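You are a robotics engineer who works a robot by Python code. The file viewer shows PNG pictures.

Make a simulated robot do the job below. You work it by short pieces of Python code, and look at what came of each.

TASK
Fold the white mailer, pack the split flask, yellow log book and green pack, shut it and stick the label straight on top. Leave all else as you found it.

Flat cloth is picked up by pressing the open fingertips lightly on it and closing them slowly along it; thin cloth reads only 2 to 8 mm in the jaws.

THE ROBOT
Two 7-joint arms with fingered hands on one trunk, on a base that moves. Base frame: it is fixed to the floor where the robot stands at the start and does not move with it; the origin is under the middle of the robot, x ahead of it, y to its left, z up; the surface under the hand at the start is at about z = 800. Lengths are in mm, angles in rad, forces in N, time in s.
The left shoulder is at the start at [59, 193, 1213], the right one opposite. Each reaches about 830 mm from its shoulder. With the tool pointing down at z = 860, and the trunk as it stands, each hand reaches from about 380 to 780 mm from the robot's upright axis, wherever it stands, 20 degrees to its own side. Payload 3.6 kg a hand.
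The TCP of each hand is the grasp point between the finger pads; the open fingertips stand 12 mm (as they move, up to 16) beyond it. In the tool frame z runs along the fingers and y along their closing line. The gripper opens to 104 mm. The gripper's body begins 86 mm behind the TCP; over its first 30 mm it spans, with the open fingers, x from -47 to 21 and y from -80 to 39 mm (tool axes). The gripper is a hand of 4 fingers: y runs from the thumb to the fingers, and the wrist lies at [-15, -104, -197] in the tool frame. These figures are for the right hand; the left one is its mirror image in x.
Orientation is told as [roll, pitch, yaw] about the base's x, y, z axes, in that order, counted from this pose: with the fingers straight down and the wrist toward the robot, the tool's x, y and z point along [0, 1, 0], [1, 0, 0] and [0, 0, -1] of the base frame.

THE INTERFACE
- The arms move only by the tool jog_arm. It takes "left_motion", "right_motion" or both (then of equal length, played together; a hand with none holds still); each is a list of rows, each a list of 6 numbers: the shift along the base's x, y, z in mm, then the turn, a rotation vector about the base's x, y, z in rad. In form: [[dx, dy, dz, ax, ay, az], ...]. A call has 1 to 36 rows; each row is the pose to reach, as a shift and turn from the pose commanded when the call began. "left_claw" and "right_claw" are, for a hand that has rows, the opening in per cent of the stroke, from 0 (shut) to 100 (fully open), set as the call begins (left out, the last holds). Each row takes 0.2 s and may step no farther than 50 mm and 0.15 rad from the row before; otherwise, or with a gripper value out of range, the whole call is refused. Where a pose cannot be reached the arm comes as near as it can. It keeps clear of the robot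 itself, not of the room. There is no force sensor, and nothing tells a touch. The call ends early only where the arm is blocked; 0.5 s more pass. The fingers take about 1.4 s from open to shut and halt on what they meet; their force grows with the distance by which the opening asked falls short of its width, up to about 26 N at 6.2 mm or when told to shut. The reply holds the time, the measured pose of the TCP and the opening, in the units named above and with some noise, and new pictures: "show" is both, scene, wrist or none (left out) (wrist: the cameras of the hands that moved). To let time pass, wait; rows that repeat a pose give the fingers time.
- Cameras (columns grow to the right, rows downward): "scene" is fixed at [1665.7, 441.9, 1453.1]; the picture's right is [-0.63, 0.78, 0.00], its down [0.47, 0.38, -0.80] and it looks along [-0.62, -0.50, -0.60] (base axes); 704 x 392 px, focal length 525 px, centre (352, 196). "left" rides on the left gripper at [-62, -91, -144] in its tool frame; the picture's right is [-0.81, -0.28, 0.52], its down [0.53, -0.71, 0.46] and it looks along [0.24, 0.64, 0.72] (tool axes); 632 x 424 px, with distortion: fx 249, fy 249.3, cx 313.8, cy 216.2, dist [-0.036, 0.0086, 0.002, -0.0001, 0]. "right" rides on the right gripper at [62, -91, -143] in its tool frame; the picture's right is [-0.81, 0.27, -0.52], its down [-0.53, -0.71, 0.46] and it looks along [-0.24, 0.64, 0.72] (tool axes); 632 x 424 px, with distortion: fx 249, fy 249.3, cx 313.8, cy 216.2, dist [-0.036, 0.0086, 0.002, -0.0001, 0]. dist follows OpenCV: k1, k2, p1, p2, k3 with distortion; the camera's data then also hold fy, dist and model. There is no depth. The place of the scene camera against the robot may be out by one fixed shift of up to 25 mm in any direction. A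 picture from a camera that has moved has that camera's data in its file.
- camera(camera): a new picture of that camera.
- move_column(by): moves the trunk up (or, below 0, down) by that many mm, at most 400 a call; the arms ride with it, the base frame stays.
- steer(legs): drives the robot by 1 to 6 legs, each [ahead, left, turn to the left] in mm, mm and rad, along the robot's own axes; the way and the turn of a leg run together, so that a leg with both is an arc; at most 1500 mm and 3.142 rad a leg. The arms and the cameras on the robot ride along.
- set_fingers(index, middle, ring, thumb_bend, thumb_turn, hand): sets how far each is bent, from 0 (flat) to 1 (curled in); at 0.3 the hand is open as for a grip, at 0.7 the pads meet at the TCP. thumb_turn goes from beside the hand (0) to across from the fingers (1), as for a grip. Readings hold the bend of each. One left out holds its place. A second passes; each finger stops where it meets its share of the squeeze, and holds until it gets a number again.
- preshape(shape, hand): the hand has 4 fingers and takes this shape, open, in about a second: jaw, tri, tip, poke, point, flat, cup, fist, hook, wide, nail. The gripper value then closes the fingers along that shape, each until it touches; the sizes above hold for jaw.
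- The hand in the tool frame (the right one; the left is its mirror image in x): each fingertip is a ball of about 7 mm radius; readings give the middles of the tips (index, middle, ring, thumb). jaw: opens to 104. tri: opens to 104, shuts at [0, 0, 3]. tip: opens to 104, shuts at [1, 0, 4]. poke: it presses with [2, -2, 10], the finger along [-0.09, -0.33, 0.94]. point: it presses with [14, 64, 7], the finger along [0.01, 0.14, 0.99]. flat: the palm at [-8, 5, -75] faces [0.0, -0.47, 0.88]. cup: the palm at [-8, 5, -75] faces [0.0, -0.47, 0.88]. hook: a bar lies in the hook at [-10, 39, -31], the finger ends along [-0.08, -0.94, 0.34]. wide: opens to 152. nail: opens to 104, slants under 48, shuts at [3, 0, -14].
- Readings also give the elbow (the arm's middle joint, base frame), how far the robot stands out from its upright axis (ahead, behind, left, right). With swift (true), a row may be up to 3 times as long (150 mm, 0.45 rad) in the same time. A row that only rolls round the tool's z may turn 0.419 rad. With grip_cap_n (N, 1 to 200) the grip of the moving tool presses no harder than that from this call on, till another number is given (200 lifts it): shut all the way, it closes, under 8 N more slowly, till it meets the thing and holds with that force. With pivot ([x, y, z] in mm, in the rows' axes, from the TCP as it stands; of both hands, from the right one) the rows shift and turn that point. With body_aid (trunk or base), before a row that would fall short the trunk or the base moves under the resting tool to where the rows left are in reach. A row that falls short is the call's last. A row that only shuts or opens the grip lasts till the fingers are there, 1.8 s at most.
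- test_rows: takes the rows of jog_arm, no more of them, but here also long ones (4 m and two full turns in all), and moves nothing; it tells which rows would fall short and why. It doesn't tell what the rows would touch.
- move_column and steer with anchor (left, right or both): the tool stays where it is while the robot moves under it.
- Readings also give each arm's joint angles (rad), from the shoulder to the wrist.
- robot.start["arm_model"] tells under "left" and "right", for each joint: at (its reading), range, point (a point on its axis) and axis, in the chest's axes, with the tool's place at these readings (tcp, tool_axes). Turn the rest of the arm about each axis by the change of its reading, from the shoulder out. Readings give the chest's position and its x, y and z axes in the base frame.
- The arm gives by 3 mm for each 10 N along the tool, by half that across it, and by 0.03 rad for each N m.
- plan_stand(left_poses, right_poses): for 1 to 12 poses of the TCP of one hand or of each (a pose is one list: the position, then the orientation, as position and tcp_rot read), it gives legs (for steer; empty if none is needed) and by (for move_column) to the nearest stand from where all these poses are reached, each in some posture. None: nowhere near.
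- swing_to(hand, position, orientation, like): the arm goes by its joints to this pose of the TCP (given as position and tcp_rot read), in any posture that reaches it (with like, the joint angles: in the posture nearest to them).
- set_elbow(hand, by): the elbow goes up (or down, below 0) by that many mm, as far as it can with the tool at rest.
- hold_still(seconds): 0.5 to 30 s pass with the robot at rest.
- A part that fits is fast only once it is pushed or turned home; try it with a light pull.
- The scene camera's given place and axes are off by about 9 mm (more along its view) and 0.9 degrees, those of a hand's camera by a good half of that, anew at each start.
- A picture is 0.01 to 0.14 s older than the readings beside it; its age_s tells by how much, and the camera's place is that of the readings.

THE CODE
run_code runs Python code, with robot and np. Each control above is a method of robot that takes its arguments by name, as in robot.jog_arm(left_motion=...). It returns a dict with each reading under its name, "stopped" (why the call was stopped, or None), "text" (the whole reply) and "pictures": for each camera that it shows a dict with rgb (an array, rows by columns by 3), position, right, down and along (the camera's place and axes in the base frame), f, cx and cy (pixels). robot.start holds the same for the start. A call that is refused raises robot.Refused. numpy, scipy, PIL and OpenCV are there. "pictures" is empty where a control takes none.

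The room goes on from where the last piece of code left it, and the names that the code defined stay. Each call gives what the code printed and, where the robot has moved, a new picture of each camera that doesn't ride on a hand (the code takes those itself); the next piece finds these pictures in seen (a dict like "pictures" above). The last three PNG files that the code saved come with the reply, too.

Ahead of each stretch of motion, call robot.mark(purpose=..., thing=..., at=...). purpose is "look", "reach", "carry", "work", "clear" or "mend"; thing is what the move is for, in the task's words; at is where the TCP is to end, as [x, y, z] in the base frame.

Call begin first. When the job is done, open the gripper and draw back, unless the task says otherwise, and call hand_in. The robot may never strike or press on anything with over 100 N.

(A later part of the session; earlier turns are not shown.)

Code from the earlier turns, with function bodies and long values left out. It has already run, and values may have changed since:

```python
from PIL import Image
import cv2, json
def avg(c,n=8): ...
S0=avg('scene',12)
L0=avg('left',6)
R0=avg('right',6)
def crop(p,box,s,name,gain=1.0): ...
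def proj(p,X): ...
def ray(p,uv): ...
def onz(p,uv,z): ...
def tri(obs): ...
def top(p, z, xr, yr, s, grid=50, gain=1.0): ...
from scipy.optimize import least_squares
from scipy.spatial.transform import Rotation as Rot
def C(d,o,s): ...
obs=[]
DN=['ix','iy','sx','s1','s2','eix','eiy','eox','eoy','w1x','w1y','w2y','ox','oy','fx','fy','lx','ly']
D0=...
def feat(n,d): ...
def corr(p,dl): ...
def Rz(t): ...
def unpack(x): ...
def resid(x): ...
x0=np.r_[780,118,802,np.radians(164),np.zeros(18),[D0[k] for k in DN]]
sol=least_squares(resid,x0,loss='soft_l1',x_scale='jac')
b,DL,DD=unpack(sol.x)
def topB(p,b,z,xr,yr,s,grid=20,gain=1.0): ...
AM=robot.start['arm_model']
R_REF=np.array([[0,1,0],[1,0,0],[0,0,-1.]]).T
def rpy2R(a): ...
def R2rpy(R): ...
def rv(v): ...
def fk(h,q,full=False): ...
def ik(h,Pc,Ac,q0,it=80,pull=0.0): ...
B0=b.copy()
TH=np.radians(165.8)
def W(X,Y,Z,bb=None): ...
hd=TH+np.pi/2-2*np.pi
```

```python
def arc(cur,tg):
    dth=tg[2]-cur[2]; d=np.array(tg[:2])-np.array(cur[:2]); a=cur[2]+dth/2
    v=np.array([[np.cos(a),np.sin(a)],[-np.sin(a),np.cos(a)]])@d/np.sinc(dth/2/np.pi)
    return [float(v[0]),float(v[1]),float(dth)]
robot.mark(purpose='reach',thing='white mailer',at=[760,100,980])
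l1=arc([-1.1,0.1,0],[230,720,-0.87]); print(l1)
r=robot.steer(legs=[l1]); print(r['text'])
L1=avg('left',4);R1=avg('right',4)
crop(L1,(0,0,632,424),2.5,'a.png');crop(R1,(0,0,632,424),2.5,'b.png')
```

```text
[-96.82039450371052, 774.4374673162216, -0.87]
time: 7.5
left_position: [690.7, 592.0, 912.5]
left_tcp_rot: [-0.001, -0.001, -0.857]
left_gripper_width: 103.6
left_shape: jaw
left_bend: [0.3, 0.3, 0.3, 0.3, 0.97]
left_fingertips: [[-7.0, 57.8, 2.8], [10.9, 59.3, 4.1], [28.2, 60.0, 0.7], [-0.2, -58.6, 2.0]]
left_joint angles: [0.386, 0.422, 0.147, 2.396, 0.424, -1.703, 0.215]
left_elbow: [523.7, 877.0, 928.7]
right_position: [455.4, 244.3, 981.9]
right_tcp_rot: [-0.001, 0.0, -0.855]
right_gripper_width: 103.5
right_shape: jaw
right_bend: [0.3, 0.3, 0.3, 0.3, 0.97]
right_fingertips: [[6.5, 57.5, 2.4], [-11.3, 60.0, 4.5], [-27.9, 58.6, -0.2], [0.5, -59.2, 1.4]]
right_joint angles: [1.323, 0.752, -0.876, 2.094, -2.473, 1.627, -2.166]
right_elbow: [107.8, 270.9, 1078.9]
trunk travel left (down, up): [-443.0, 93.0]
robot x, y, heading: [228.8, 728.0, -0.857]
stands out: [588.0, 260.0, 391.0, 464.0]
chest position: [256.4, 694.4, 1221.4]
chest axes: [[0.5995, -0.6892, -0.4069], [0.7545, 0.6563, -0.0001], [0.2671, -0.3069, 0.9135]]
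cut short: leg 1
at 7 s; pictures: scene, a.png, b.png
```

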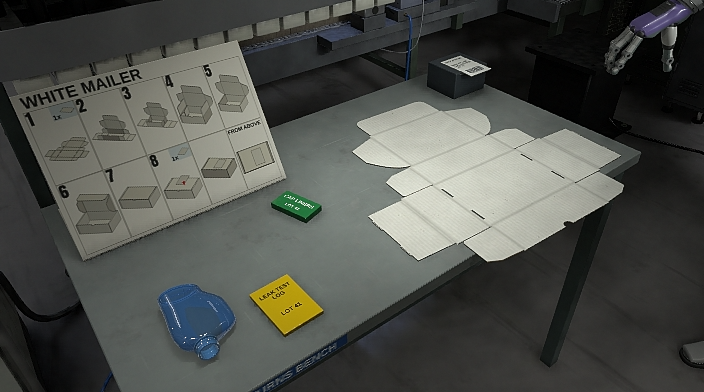

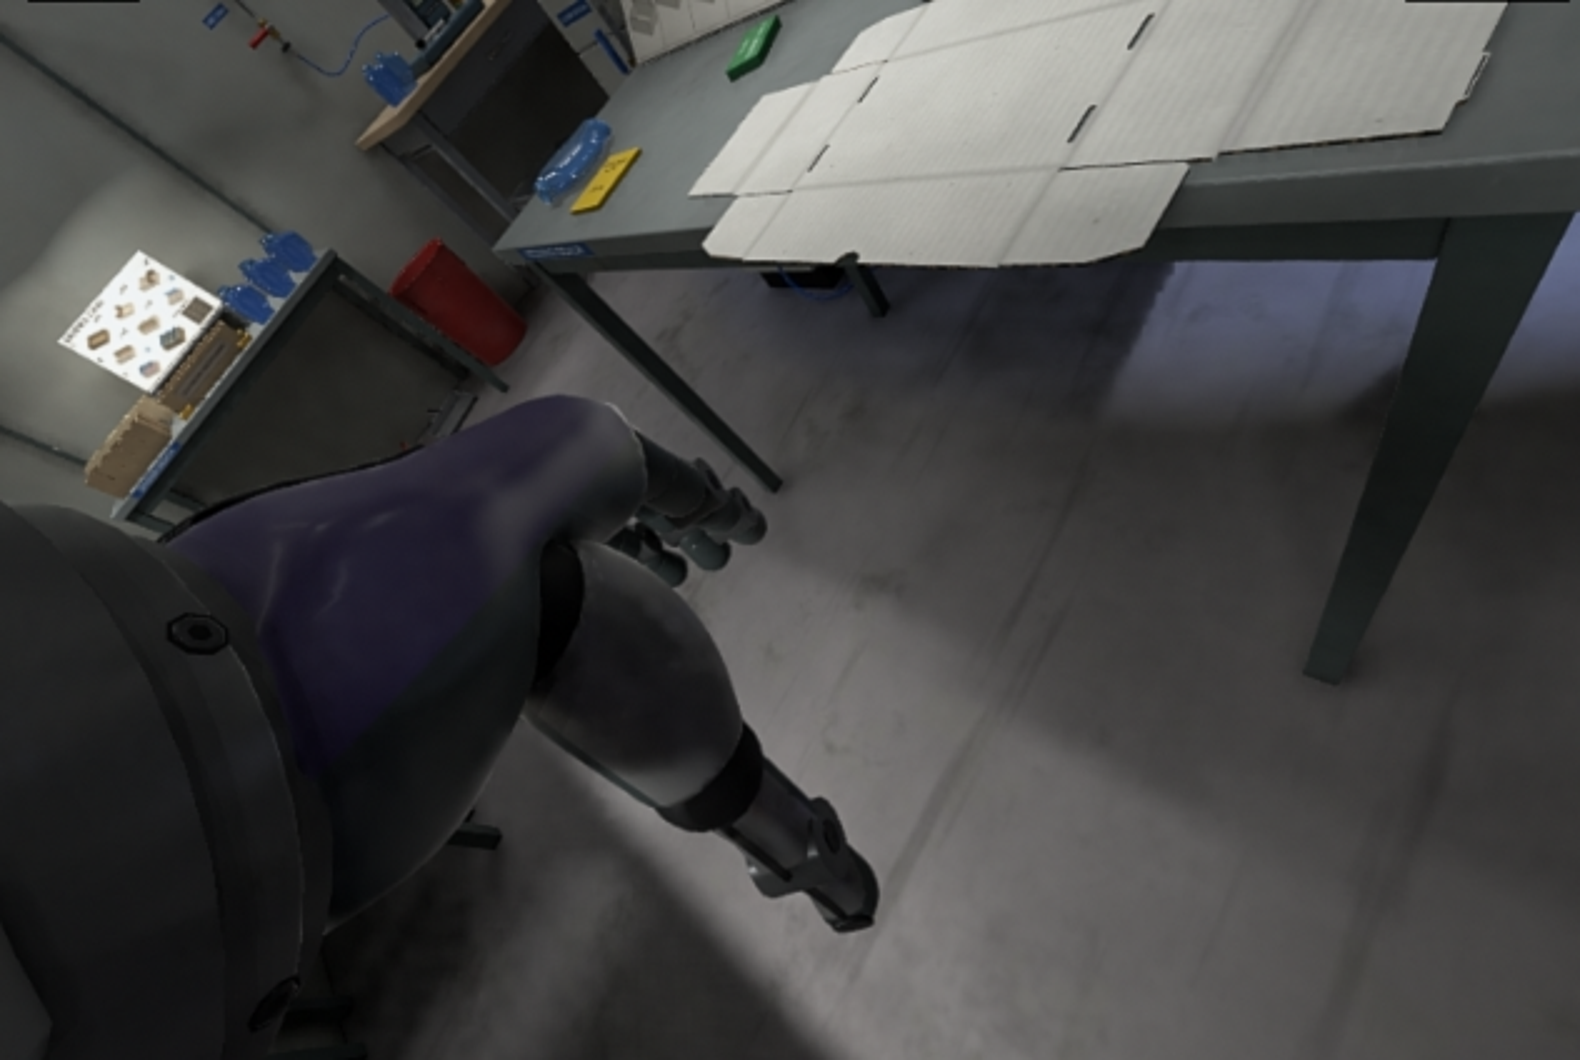

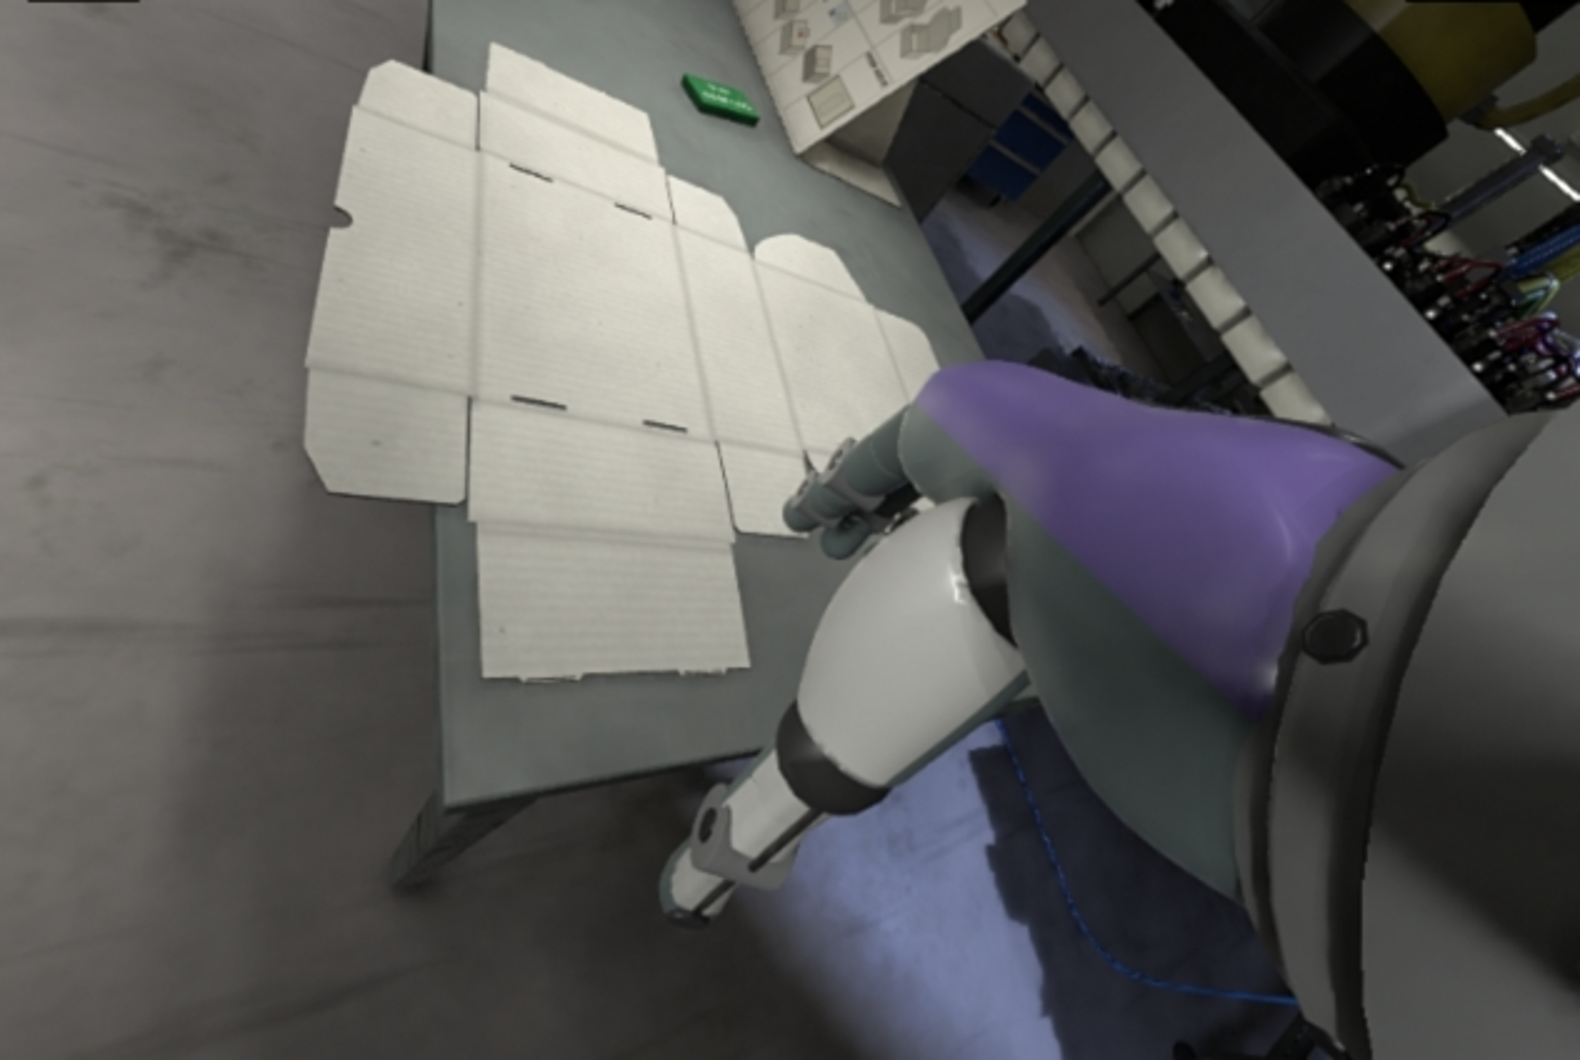

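```python
print(r['stopped'], r.keys())
S1=avg('scene',6); rd1=r
obs.append(('left',L1,C({'RIf':(1443,129),'Rs1':(1071,141),'Rs2':(1093,105),'Rs3':(1131,49),'Rs4':(1151,13),'Ls1':(810,171),'Ls2':(828,144),'Ls3':(860,103),'Ls4':(877,79),'LIf':(689,195),'LIb':(763,96),'REfo':(1145,245),'LEfo':(703,245),'ROf':(1216,158),'RFt':(997,266)},(0,0),2.5)))
obs.append(('right',R1,C({'RIf':(483,676),'RIb':(749,666),'Rs1':(513,399),'Rs2':(566,407),'Rs3':(644,422),'Rs4':(686,429),'Ls1':(511,165),'Ls2':(552,180),'Ls3':(616,205),'Ls4':(651,216),'LIf':(491,42),'LIb':(646,112),'REfo':(328,491),'REfi':(305,444),'LEfo':(391,60),'LEfi':(370,71),'RFt':(306,365),'LFt':(353,105),'ROf':(469,520),'ROb':(735,541)},(0,0),2.5)))
l2=arc(r['robot x, y, heading'],[911,636,hd]); print(l2)
robot.mark(purpose='reach',thing='white mailer',at=[645,175,980])
r=robot.steer(legs=[l2]); print(r['text'])
L2=avg('left',4);R2=avg('right',4);S2=avg('scene',6); rd2=r
crop(L2,(0,0,632,424),2.5,'a.png');crop(R2,(0,0,632,424),2.5,'b.png');crop(S2,(352,0,704,280),4,'c.png',1.3)
```

```text
None dict_keys(['stopped', 'text', 'time', 'left_position', 'left_tcp_rot', 'left_gripper_width', 'left_shape', 'left_bend', 'left_fingertips', 'left_joint angles', 'left_elbow', 'right_position', 'right_tcp_rot', 'right_gripper_width', 'right_shape', 'right_bend', 'right_fingertips', 'right_joint angles', 'right_elbow', 'trunk travel left (down, up)', 'robot x, y, heading', 'stands out', 'chest position', 'chest axes', 'cut short', 'pictures'])
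[256.8002247810093, 667.9695733409836, -0.961633080578091]
time: 14.0
left_position: [1072.5, 179.9, 913.8]
left_tcp_rot: [0.0, -0.001, -1.823]
left_gripper_width: 103.6
left_shape: jaw
left_bend: [0.3, 0.3, 0.3, 0.3, 0.97]
left_fingertips: [[-7.0, 57.8, 2.8], [10.9, 59.3, 4.1], [28.2, 60.0, 0.7], [-0.2, -58.6, 2.0]]
left_joint angles: [0.386, 0.422, 0.147, 2.396, 0.424, -1.703, 0.215]
left_elbow: [1216.7, 479.8, 930.3]
right_position: [655.8, 175.9, 981.2]
right_tcp_rot: [0.001, 0.0, -1.822]
right_gripper_width: 103.5
right_shape: jaw
right_bend: [0.3, 0.3, 0.3, 0.3, 0.97]
right_fingertips: [[6.5, 57.5, 2.4], [-11.3, 60.0, 4.5], [-27.9, 58.6, -0.2], [0.5, -59.2, 1.4]]
right_joint angles: [1.323, 0.752, -0.876, 2.094, -2.473, 1.627, -2.166]
right_elbow: [480.2, 476.9, 1076.7]
trunk travel left (down, up): [-443.0, 93.0]
robot x, y, heading: [923.0, 638.1, -1.819]
stands out: [588.0, 260.0, 391.0, 465.0]
chest position: [912.3, 595.2, 1221.6]
chest axes: [[-0.2264, -0.885, -0.4069], [0.9687, -0.248, 0.0003], [-0.1012, -0.3941, 0.9135]]
cut short: leg 1
at 14 s; pictures: scene, a.png, b.png, c.png
```

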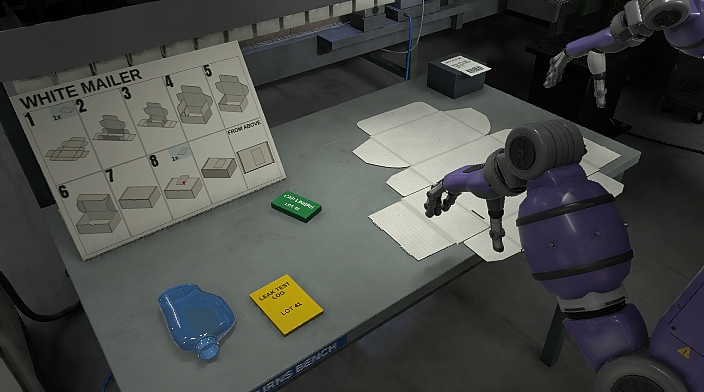

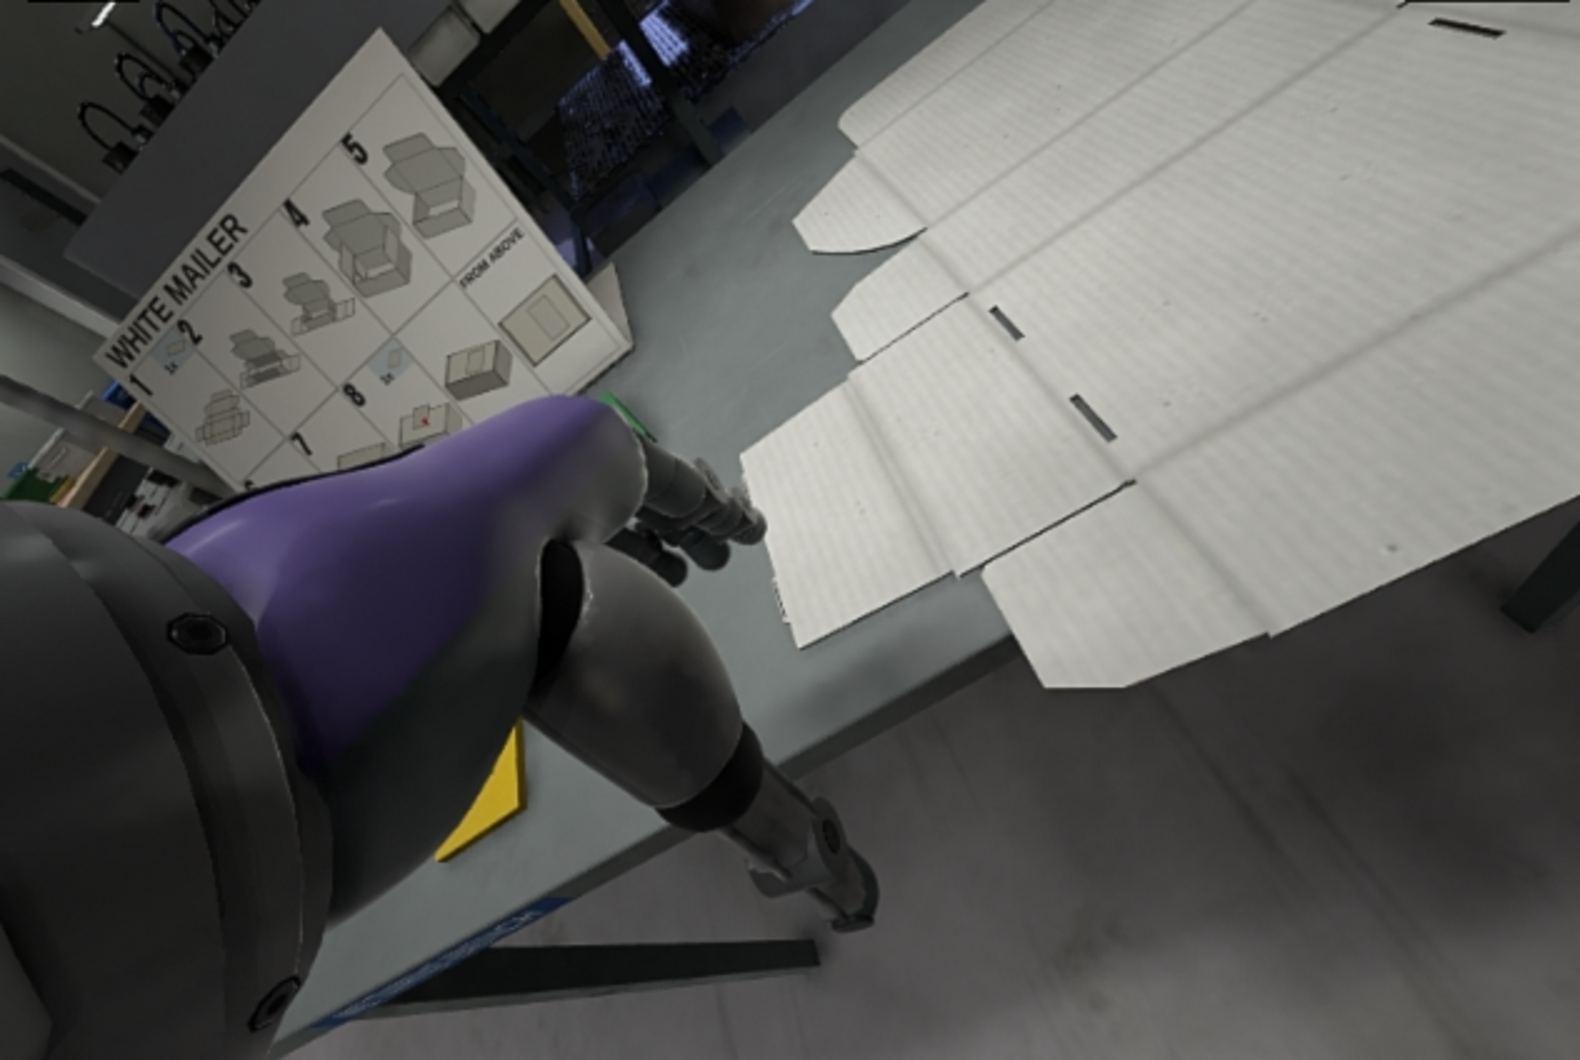

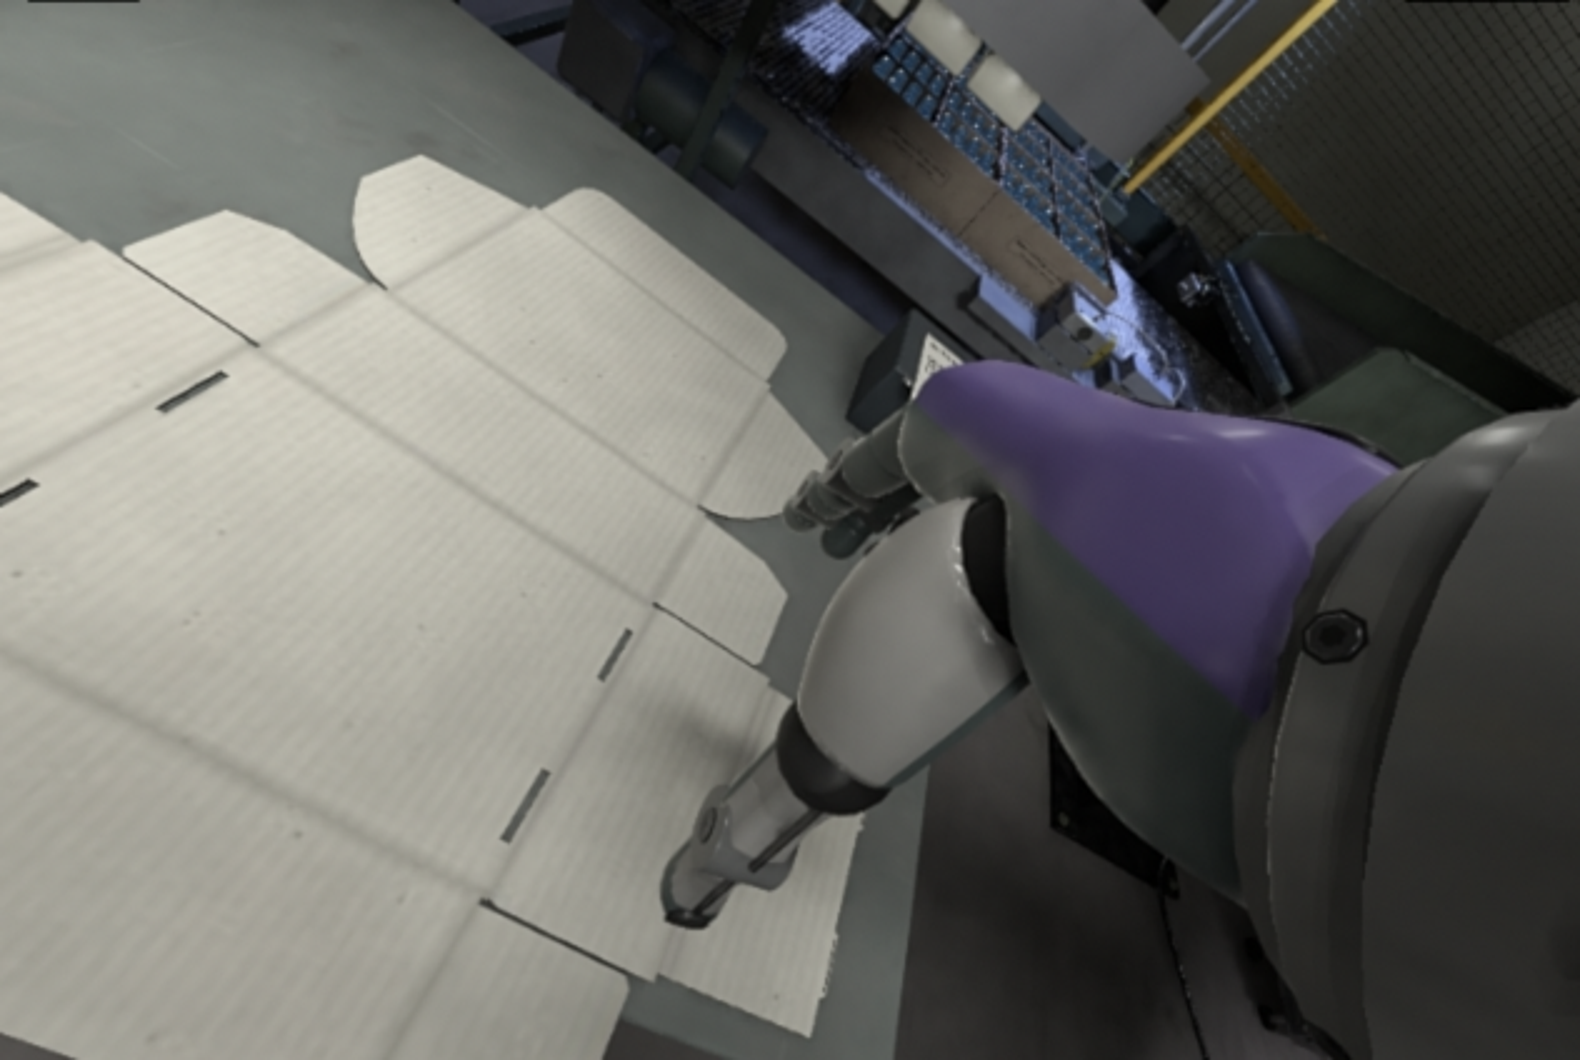

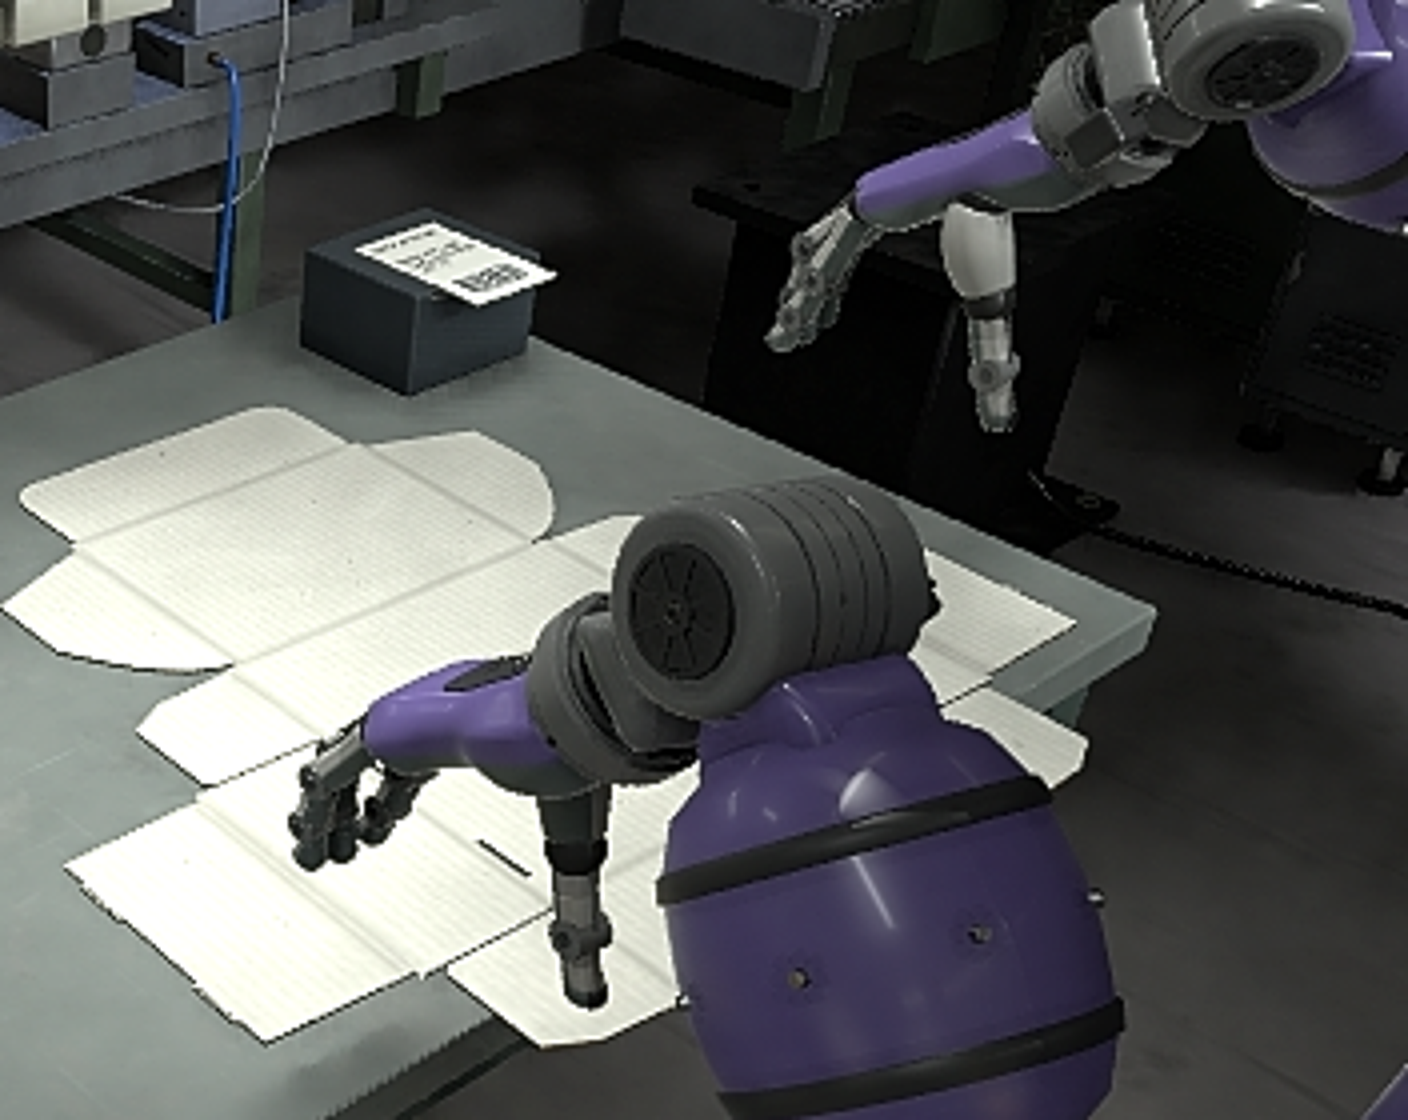

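```python
print(r['cut short'])
obs.append(('left',L2,C({'LIf':(801,648),'LIb':(741,456),'Ls1':(1111,438),'Ls2':(1075,397),'Ls3':(1019,338),'Ls4':(995,308),'Rs3':(1503,34),'Rs4':(1431,21),'LEfo':(1043,687),'LEfi':(1126,687),'LFt':(1272,636),'LOf':(959,577),'LOb':(848,377),'LEbo':(831,315),'LW1':(812,251),'LW2':(793,221)},(0,0),2.5)))
o=obs[-1][2]; o['Rs3'],o['Rs4']=o['Rs3'],o['Rs4']
obs.append(('right',R2,C({'RIf':(809,1037),'Rs1':(505,840),'Rs2':(546,771),'Rs3':(602,679),'Rs4':(629,630),'Ls2':(35,483),'Ls3':(161,410),'Ls4':(224,374),'REbo':(787,595),'LEbo':(226,210),'LEbi':(286,230),'LW1':(362,175),'LW2':(420,155),'ROf':(655,980),'LOb':(90,240),'ROb':(769,677)},(0,0),2.5)))
def resid(x):
    b,dl,d=unpack(x); r=[]
    for i,(c,p,o) in enumerate(obs):
        q=corr(p,dl[c]); k=GRP[i]
        X=np.array([feat(n,d) for n in o])@Rz(b[3]).T+b[:3]
        e=x[40+6*i:46+6*i]; q=corr(q,e)
        r+=list(((proj(q,X)-np.array(list(o.values())))/0.4).ravel())+list(e[:3]/0.7)+list(e[3:]/0.001)
    for c in ('left','right'): r+=list(dl[c][:3]/3)+list(dl[c][3:]/0.006)
    r+=list(dl['scene'][:3]/15)+list(dl['scene'][3:]/0.01)
    r.append((b[2]-802)/10)
    return np.array(r)
GRP=[0]*20
x0=np.r_[sol.x[:40],np.zeros(6*len(obs))]
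sol=least_squares(resid,x0,loss='soft_l1',x_scale='jac'); b,DL,DD=unpack(sol.x)
print(b,np.degrees(b[3]),{k:(v[:3],np.degrees(v[3:])) for k,v in DL.items()},{k:round(float(v),1) for k,v in DD.items()},np.sqrt(np.mean(sol.fun**2)))
print(np.sqrt(np.diag(np.linalg.inv(sol.jac.T@sol.jac)))[:22])
print(sol.x[40:].reshape(-1,6)*[1,1,1,1000,1000,1000])
for i,(c,p,o) in enumerate(obs):
    q=corr(corr(p,DL[c]),sol.x[40+6*i:46+6*i]); X=np.array([feat(n,DD) for n in o])@Rz(b[3]).T+b[:3]
    e=np.linalg.norm(proj(q,X)-np.array(list(o.values())),axis=1); print(c,[(n,round(float(v),1)) for n,v in zip(o,e) if v>1])
def tipsW(r,h):
    return np.array(r[h+'_fingertips'])@rpy2R(r[h+'_tcp_rot']).T+np.array(r[h+'_position'])
def draw(p,c,pts,s=2.5,box=None,rad=7,gain=1.0,lines=()):
    q=corr(p,DL[c]); box=box or (0,0,p['rgb'].shape[1],p['rgb'].shape[0])
    a=(p['rgb']*float(gain)).clip(0,255).astype(np.uint8)
    im=Image.fromarray(a).crop(box); im=np.array(im.resize((int(im.width*s),int(im.height*s)),Image.BICUBIC))
    for X in pts:
        u=(proj(q,X)-box[:2])*s; z=(X-q['position'])@q['along']
        if z>0 and np.abs(u).max()<5000: cv2.circle(im,(int(u[0]),int(u[1])),max(1,int(rad*q['f']/z*s)),(255,0,0),1,cv2.LINE_AA)
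    for A_,B_ in lines:
        Xs=np.linspace(A_,B_,12); d=Xs-q['position']; ok=(d@q['along'])/np.linalg.norm(d,axis=1)>0.45
        u=(proj(q,Xs)-box[:2])*s
        for i in range(11):
            if ok[i] and ok[i+1]: cv2.line(im,tuple(int(v) for v in u[i]),tuple(int(v) for v in u[i+1]),(255,0,0),1,cv2.LINE_AA)
    return im
T=np.vstack([tipsW(rd2,'left'),tipsW(rd2,'right')])
Image.fromarray(np.hstack([draw(L2,'left',T,4,(200,140,400,400),gain=1.6),draw(R2,'right',T,4,(230,140,430,400),gain=1.3)])).save('a.png')
Image.fromarray(draw(S2,'scene',T,5,(400,30,640,270),gain=1.3)).save('b.png')
```

```text
leg 1
[782.79 115.9  799.76   2.84] 162.86986310761705 {'left': (array([-0.15, -2.36, -2.4 ]), array([0.05, 0.33, 0.31])), 'right': (array([0.04, 3.01, 1.44]), array([0.45, 0.64, 0.34])), 'scene': (array([-13.08,  12.22,  -5.93]), array([ 0.03, -0.31,  0.78]))} {'ix': 297.5, 'iy': 75.8, 'sx': 119.7, 's1': 59.8, 's2': 26.8, 'eix': 175.1, 'eiy': 159.5, 'eox': 200.8, 'eoy': 146.8, 'w1x': 189.1, 'w1y': 235.4, 'w2y': 291.9, 'ox': 210.4, 'oy': 83.0, 'fx': 123.4, 'fy': 164.8, 'lx': 117.3, 'ly': 325.8} 0.8004507046335442
[0.75 0.76 2.78 0.   1.79 2.15 2.18 0.   0.   0.   1.66 1.62 2.03 0.   0.   0.   3.94 3.62 4.54 0.   0.   0.  ]
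[[ 0.4   1.15  0.74 -0.86  0.52  0.06]
 [ 0.12 -0.23  0.36  0.62  0.22 -0.58]
 [-0.02  0.02 -0.01  0.01 -0.05  0.08]
 [-0.28 -0.53 -0.57  1.28  0.03 -0.11]
 [ 0.21  0.28 -0.15  0.06 -0.14  0.2 ]
 [-0.1  -0.3  -0.17 -0.11 -0.41  0.17]
 [-0.36  0.08 -0.11 -0.5   0.07  0.46]]
left []
right []
scene [('REbi', 1.4)]
left []
right []
left [('Rs4', 1.2)]
right []
at 14 s; pictures: a.png, b.png
```

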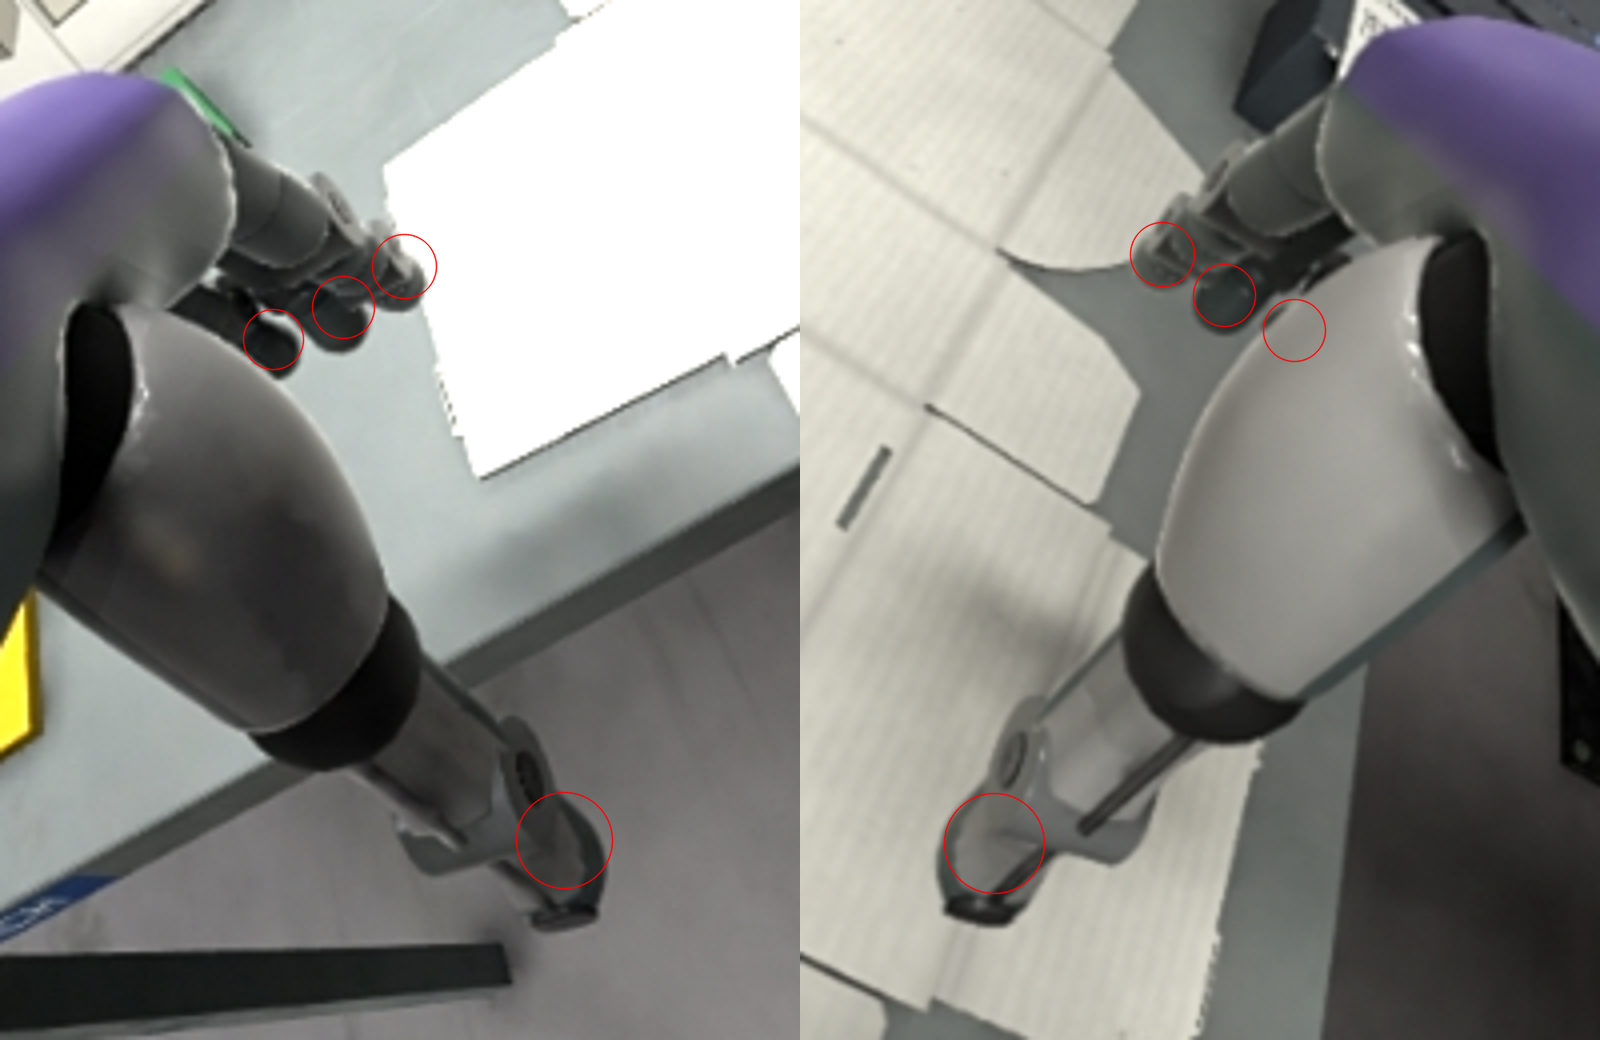

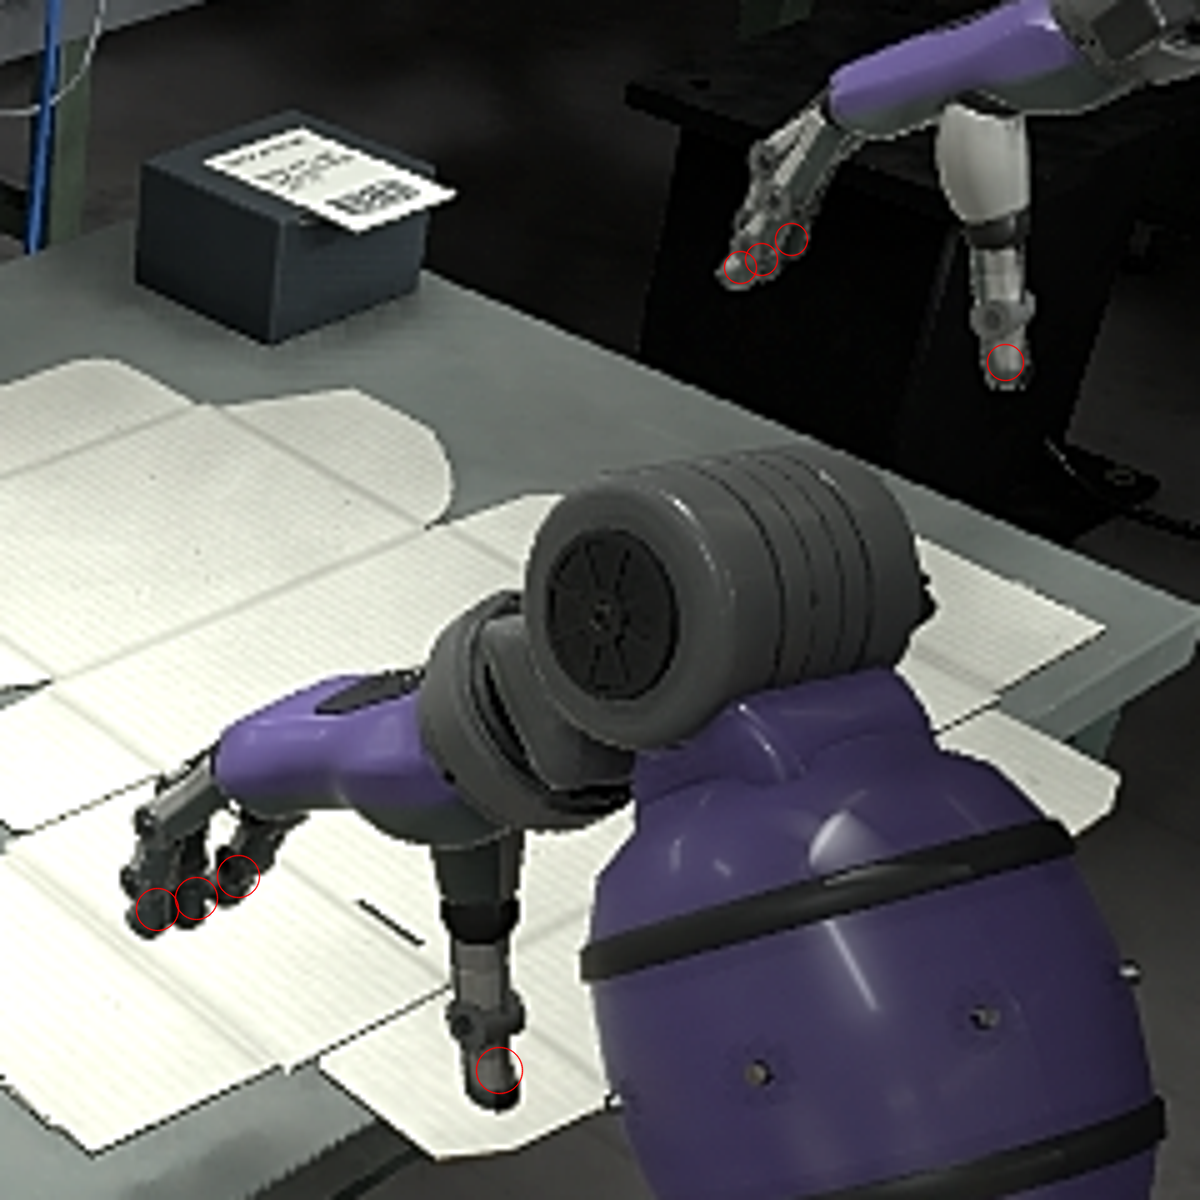

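```python
BX=np.array([782.8,115.9,800.0,np.radians(162.87)])   # box frame, z=0 table top (to be refined by touch)
R0B=np.array([[-1,0,0],[0,1,0],[0,0,-1.]]).T
def ori(yaw=0,pitch=0,roll=0):
    return Rz(np.radians(yaw))@rv([np.radians(pitch),0,0])@rv([0,np.radians(roll),0])@R0B
def pose(p,A,pt=(0,0,0),bx=None):
    bx=BX if bx is None else bx
    Aw=Rz(bx[3])@A; return (Rz(bx[3])@np.array(p,float)+bx[:3]-Aw@np.array(pt,float),Aw)
def toB(P_,bx=None):
    bx=BX if bx is None else bx
    return (np.asarray(P_)-bx[:3])@Rz(bx[3])
CMD={}; RD=rd2
def meas(h,r=None):
    r=r or RD; return np.array(r[h+'_position']),rpy2R(r[h+'_tcp_rot'])
def sync(*hs):
    for h in hs: CMD[h]=meas(h)
sync('left','right')
def lerp(a,b,t):
    return a[0]+(b[0]-a[0])*t, rv(t*Rot.from_matrix(b[1]@a[1].T).as_rotvec())@a[1]
def seg(a,b,mm=35,rad=0.12,n=None):
    n=n or max(1,int(np.ceil(max(np.linalg.norm(b[0]-a[0])/mm,Rot.from_matrix(b[1]@a[1].T).magnitude()/rad))))
    return [lerp(a,b,(i+1)/n) for i in range(n)]
def path(h,wps,mm=35,rad=0.12,start=None):
    out=[];cur=start or CMD[h]
    for w in wps:
        m=w[2] if len(w)>2 else mm
        out+=seg(cur,w[:2],m,rad); cur=w[:2]
    return out
def rows(h,ps):
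    c=CMD[h]; return [[float(v) for v in np.r_[p-c[0],Rot.from_matrix(A@c[1].T).as_rotvec()]] for p,A in ps]
def report(r):
    for h in ('left','right'):
        p,A=meas(h,r); e=(p-CMD[h][0])@Rz(BX[3]); er=Rot.from_matrix(A@CMD[h][1].T).as_rotvec()@Rz(BX[3])
        print(h,'tcp',toB(p).round(1),'err',e.round(1),(er*1000).round(0),'w',r[h+'_gripper_width'],'bend',r[h+'_bend'],'elbow',toB(r[h+'_elbow']).round(0))
        print('   tips',toB(tipsW(r,h)).round(1).tolist(),'q',np.round(r[h+'_joint angles'],2))
    known={'stopped','text','time','pictures','trunk travel left (down, up)','robot x, y, heading','stands out','chest position','chest axes'}
    print('t',r['time'],'stopped',r['stopped'],'chest',toB(r['chest position']).round(0),{k:v for k,v in r.items() if k not in known and not k.startswith(('left_','right_'))})
def play(L=None,R=None,lc=None,rc=None,quiet=False,**kw):
    global RD
    n=max(len(L or []),len(R or []))
    if L: L=L+[L[-1]]*(n-len(L))
    if R: R=R+[R[-1]]*(n-len(R))
    for i in range(0,n,36):
        a=dict(kw)
        if L: a['left_motion']=rows('left',L[i:i+36])
        if R: a['right_motion']=rows('right',R[i:i+36])
        if i==0:
            if lc is not None: a['left_claw']=lc
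            if rc is not None: a['right_claw']=rc
        RD=robot.jog_arm(**a)
        if L: CMD['left']=L[i:i+36][-1]
        if R: CMD['right']=R[i:i+36][-1]
        odd=[k for k in RD if 'short' in k or 'block' in k]
        if RD['stopped'] or odd:
            print('!!! STOP',RD['text']); report(RD); return False
    if not quiet: report(RD)
    return True
def test(L=None,R=None):
    a={}
    n=max(len(L or []),len(R or []))
    def sub(P_):
        P_=P_+[P_[-1]]*(n-len(P_))
        return P_ if n<=36 else [P_[i] for i in np.linspace(0,n-1,36).round().astype(int)]
    if L: a['left_motion']=rows('left',sub(L))
    if R: a['right_motion']=rows('right',sub(R))
    print('test:',robot.test_rows(**a)['text'])
def do(name,**kw):
    global RD
    RD=getattr(robot,name)(**kw); report(RD); return RD
def mark(purpose,thing,P_): robot.mark(purpose=purpose,thing=thing,at=[round(float(v),1) for v in (P_[0] if isinstance(P_,tuple) else P_)])
mark('reach','white mailer',W(-30,-200,-10,BX))
do('preshape',shape='flat',hand='left'); print(RD['left_fingertips'])
s=avg('scene',3); crop(s,(380,90,600,290),5,'a.png',1.3)
```

```text
left tcp [-258.5 -146.3  113.7] err [-0.5  0.2 -0.1] [0. 0. 0.] w 0.1 bend [0.02, 0.02, 0.03, 0.34, 0.21] elbow [-307. -476.  130.]
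   tips [[-250.6, -52.8, 134.0], [-273.9, -44.2, 129.5], [-294.4, -54.2, 133.2], [-212.1, -94.4, 157.5]] q [ 0.39  0.42  0.15  2.4   0.42 -1.7   0.22]
right tcp [138.6 -19.9 181.2] err [-0.4  0.1  0. ] [0. 0. 0.] w 103.5 bend [0.3, 0.3, 0.3, 0.3, 0.97] elbow [ 396. -256.  277.]
   tips [[129.4, 37.3, 178.8], [147.0, 40.6, 176.7], [163.7, 40.0, 181.4], [140.9, -79.0, 179.8]] q [ 1.32  0.75 -0.88  2.09 -2.47  1.63 -2.17]
t 14.9 stopped None chest [  17. -496.  422.] {}
[[-12.2, 93.1, -20.2], [10.6, 102.7, -15.7], [31.6, 93.7, -19.4], [-48.7, 49.7, -43.8]]
at 15 s; pictures: scene, a.png
```

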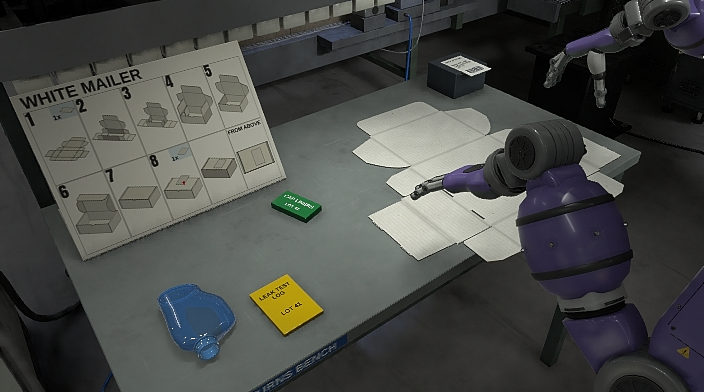

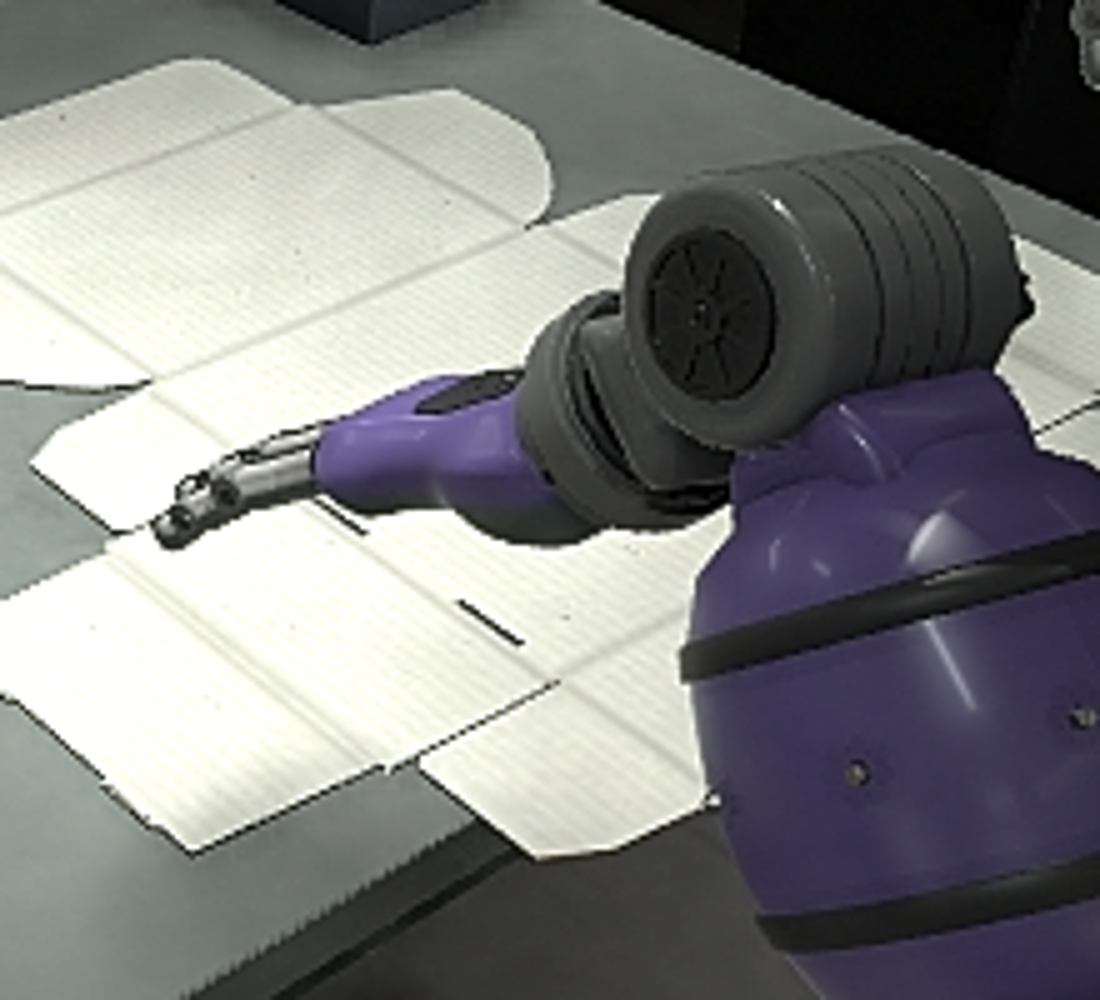

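```python
HB,HA,HH=82.0,126.3,83.0
ptRing=np.array([31.6,93.7,-19.4]); ptMid=np.array([10.6,102.7,-15.7])
def frontarc(th,r=58,X=-45,off=9):
    t=np.radians(th); return [X,-HB-r*np.cos(t)-off*np.sin(t),2+r*np.sin(t)-off*np.cos(t)]
Rp=path('right',[pose([70,35,60],ori(35)),pose([65,35,22],ori(35))+(20,),pose([65,35,10],ori(35))+(6,)])
Lp=path('left',[pose([-150,-185,50],ori(-35,12),ptRing),pose([-85,-188,-14],ori(-45,18),ptRing),pose(frontarc(-12),ori(-45,18),ptRing)+(25,)])
Larc=[pose(frontarc(th),ori(-45,18-18*max(th,0)/120),ptRing) for th in range(0,121,10)]
print(len(Rp),len(Lp))
test(L=Lp+Larc,R=Rp)
def chestT(r=None):
    r=r or RD; return np.array(r['chest position']),np.array(r['chest axes']).T
def simarm(h,ps,q=None,every=4,ch=None):
    c,A=ch or chestT(); q=np.array(RD[h+'_joint angles']) if q is None else q
    for i,(p,Aw) in enumerate(ps):
        q,e=ik(h,A.T@(p-c),A.T@Aw,q); pts=fk(h,q,True)[2]
        if i%every==0 or i==len(ps)-1 or e>2: print(i,'e',round(e,1),'q',q.round(2),'el',toB(A@pts[3]+c).round(0),'wr',toB(A@pts[5]+c).round(0))
    return q
simarm('left',Lp+Larc); simarm('right',Rp);
print(toB([923,638,0]))
```

```text
9 12
test: every row is in reach
left fingertips at the last pose, as now bent (base frame): [[826.0, 199.0, 856.0], [826.0, 174.0, 852.0], [844.0, 160.0, 856.0], [845.0, 252.0, 880.0]]
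right fingertips at the last pose, as now bent (base frame): [[733.0, 48.0, 807.0], [717.0, 42.0, 806.0], [701.0, 36.0, 810.0], [691.0, 157.0, 808.0]]
0 e 0.0 q [ 0.24  0.41  0.17  2.45  0.48 -1.57  0.13] el [-305. -516.  129.] wr [-268. -278.  290.]
4 e 0.0 q [-0.28  0.44  0.19  2.45  0.76 -0.97 -0.39] el [-305. -652.  180.] wr [-269. -366.  204.]
8 e 0.1 q [-0.23  0.54 -0.13  2.11  1.06 -0.58 -0.92] el [-325. -636.  181.] wr [-245. -372.   94.]
12 e 0.2 q [-0.05  0.39 -0.2   2.08  0.86 -0.72 -0.78] el [-284. -600.  142.] wr [-206. -324.  101.]
16 e 0.0 q [ 0.01  0.36 -0.16  2.27  0.68 -1.03 -0.55] el [-277. -583.  133.] wr [-197. -307.  165.]
20 e 0.0 q [ 0.21  0.34 -0.2   2.3   0.61 -1.31 -0.4 ] el [-273. -524.  118.] wr [-186. -265.  214.]
24 e 0.0 q [ 0.43  0.31 -0.25  2.19  0.58 -1.49 -0.34] el [-265. -459.  114.] wr [-173. -213.  235.]
0 e 0.0 q [ 1.3   0.73 -0.91  2.03 -2.48  1.5  -2.27] el [ 390. -258.  270.] wr [ 157. -110.  354.]
4 e 0.0 q [ 1.28  0.59 -1.04  1.61 -2.33  1.04 -2.83] el [ 349. -244.  246.] wr [142. -42. 257.]
8 e 0.1 q [ 1.22  0.54 -1.07  1.5  -2.38  0.93 -2.85] el [ 337. -251.  228.] wr [137. -42. 207.]
[  19.8  -540.23 -800.  ]
at 15 s; pictures: scene
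```

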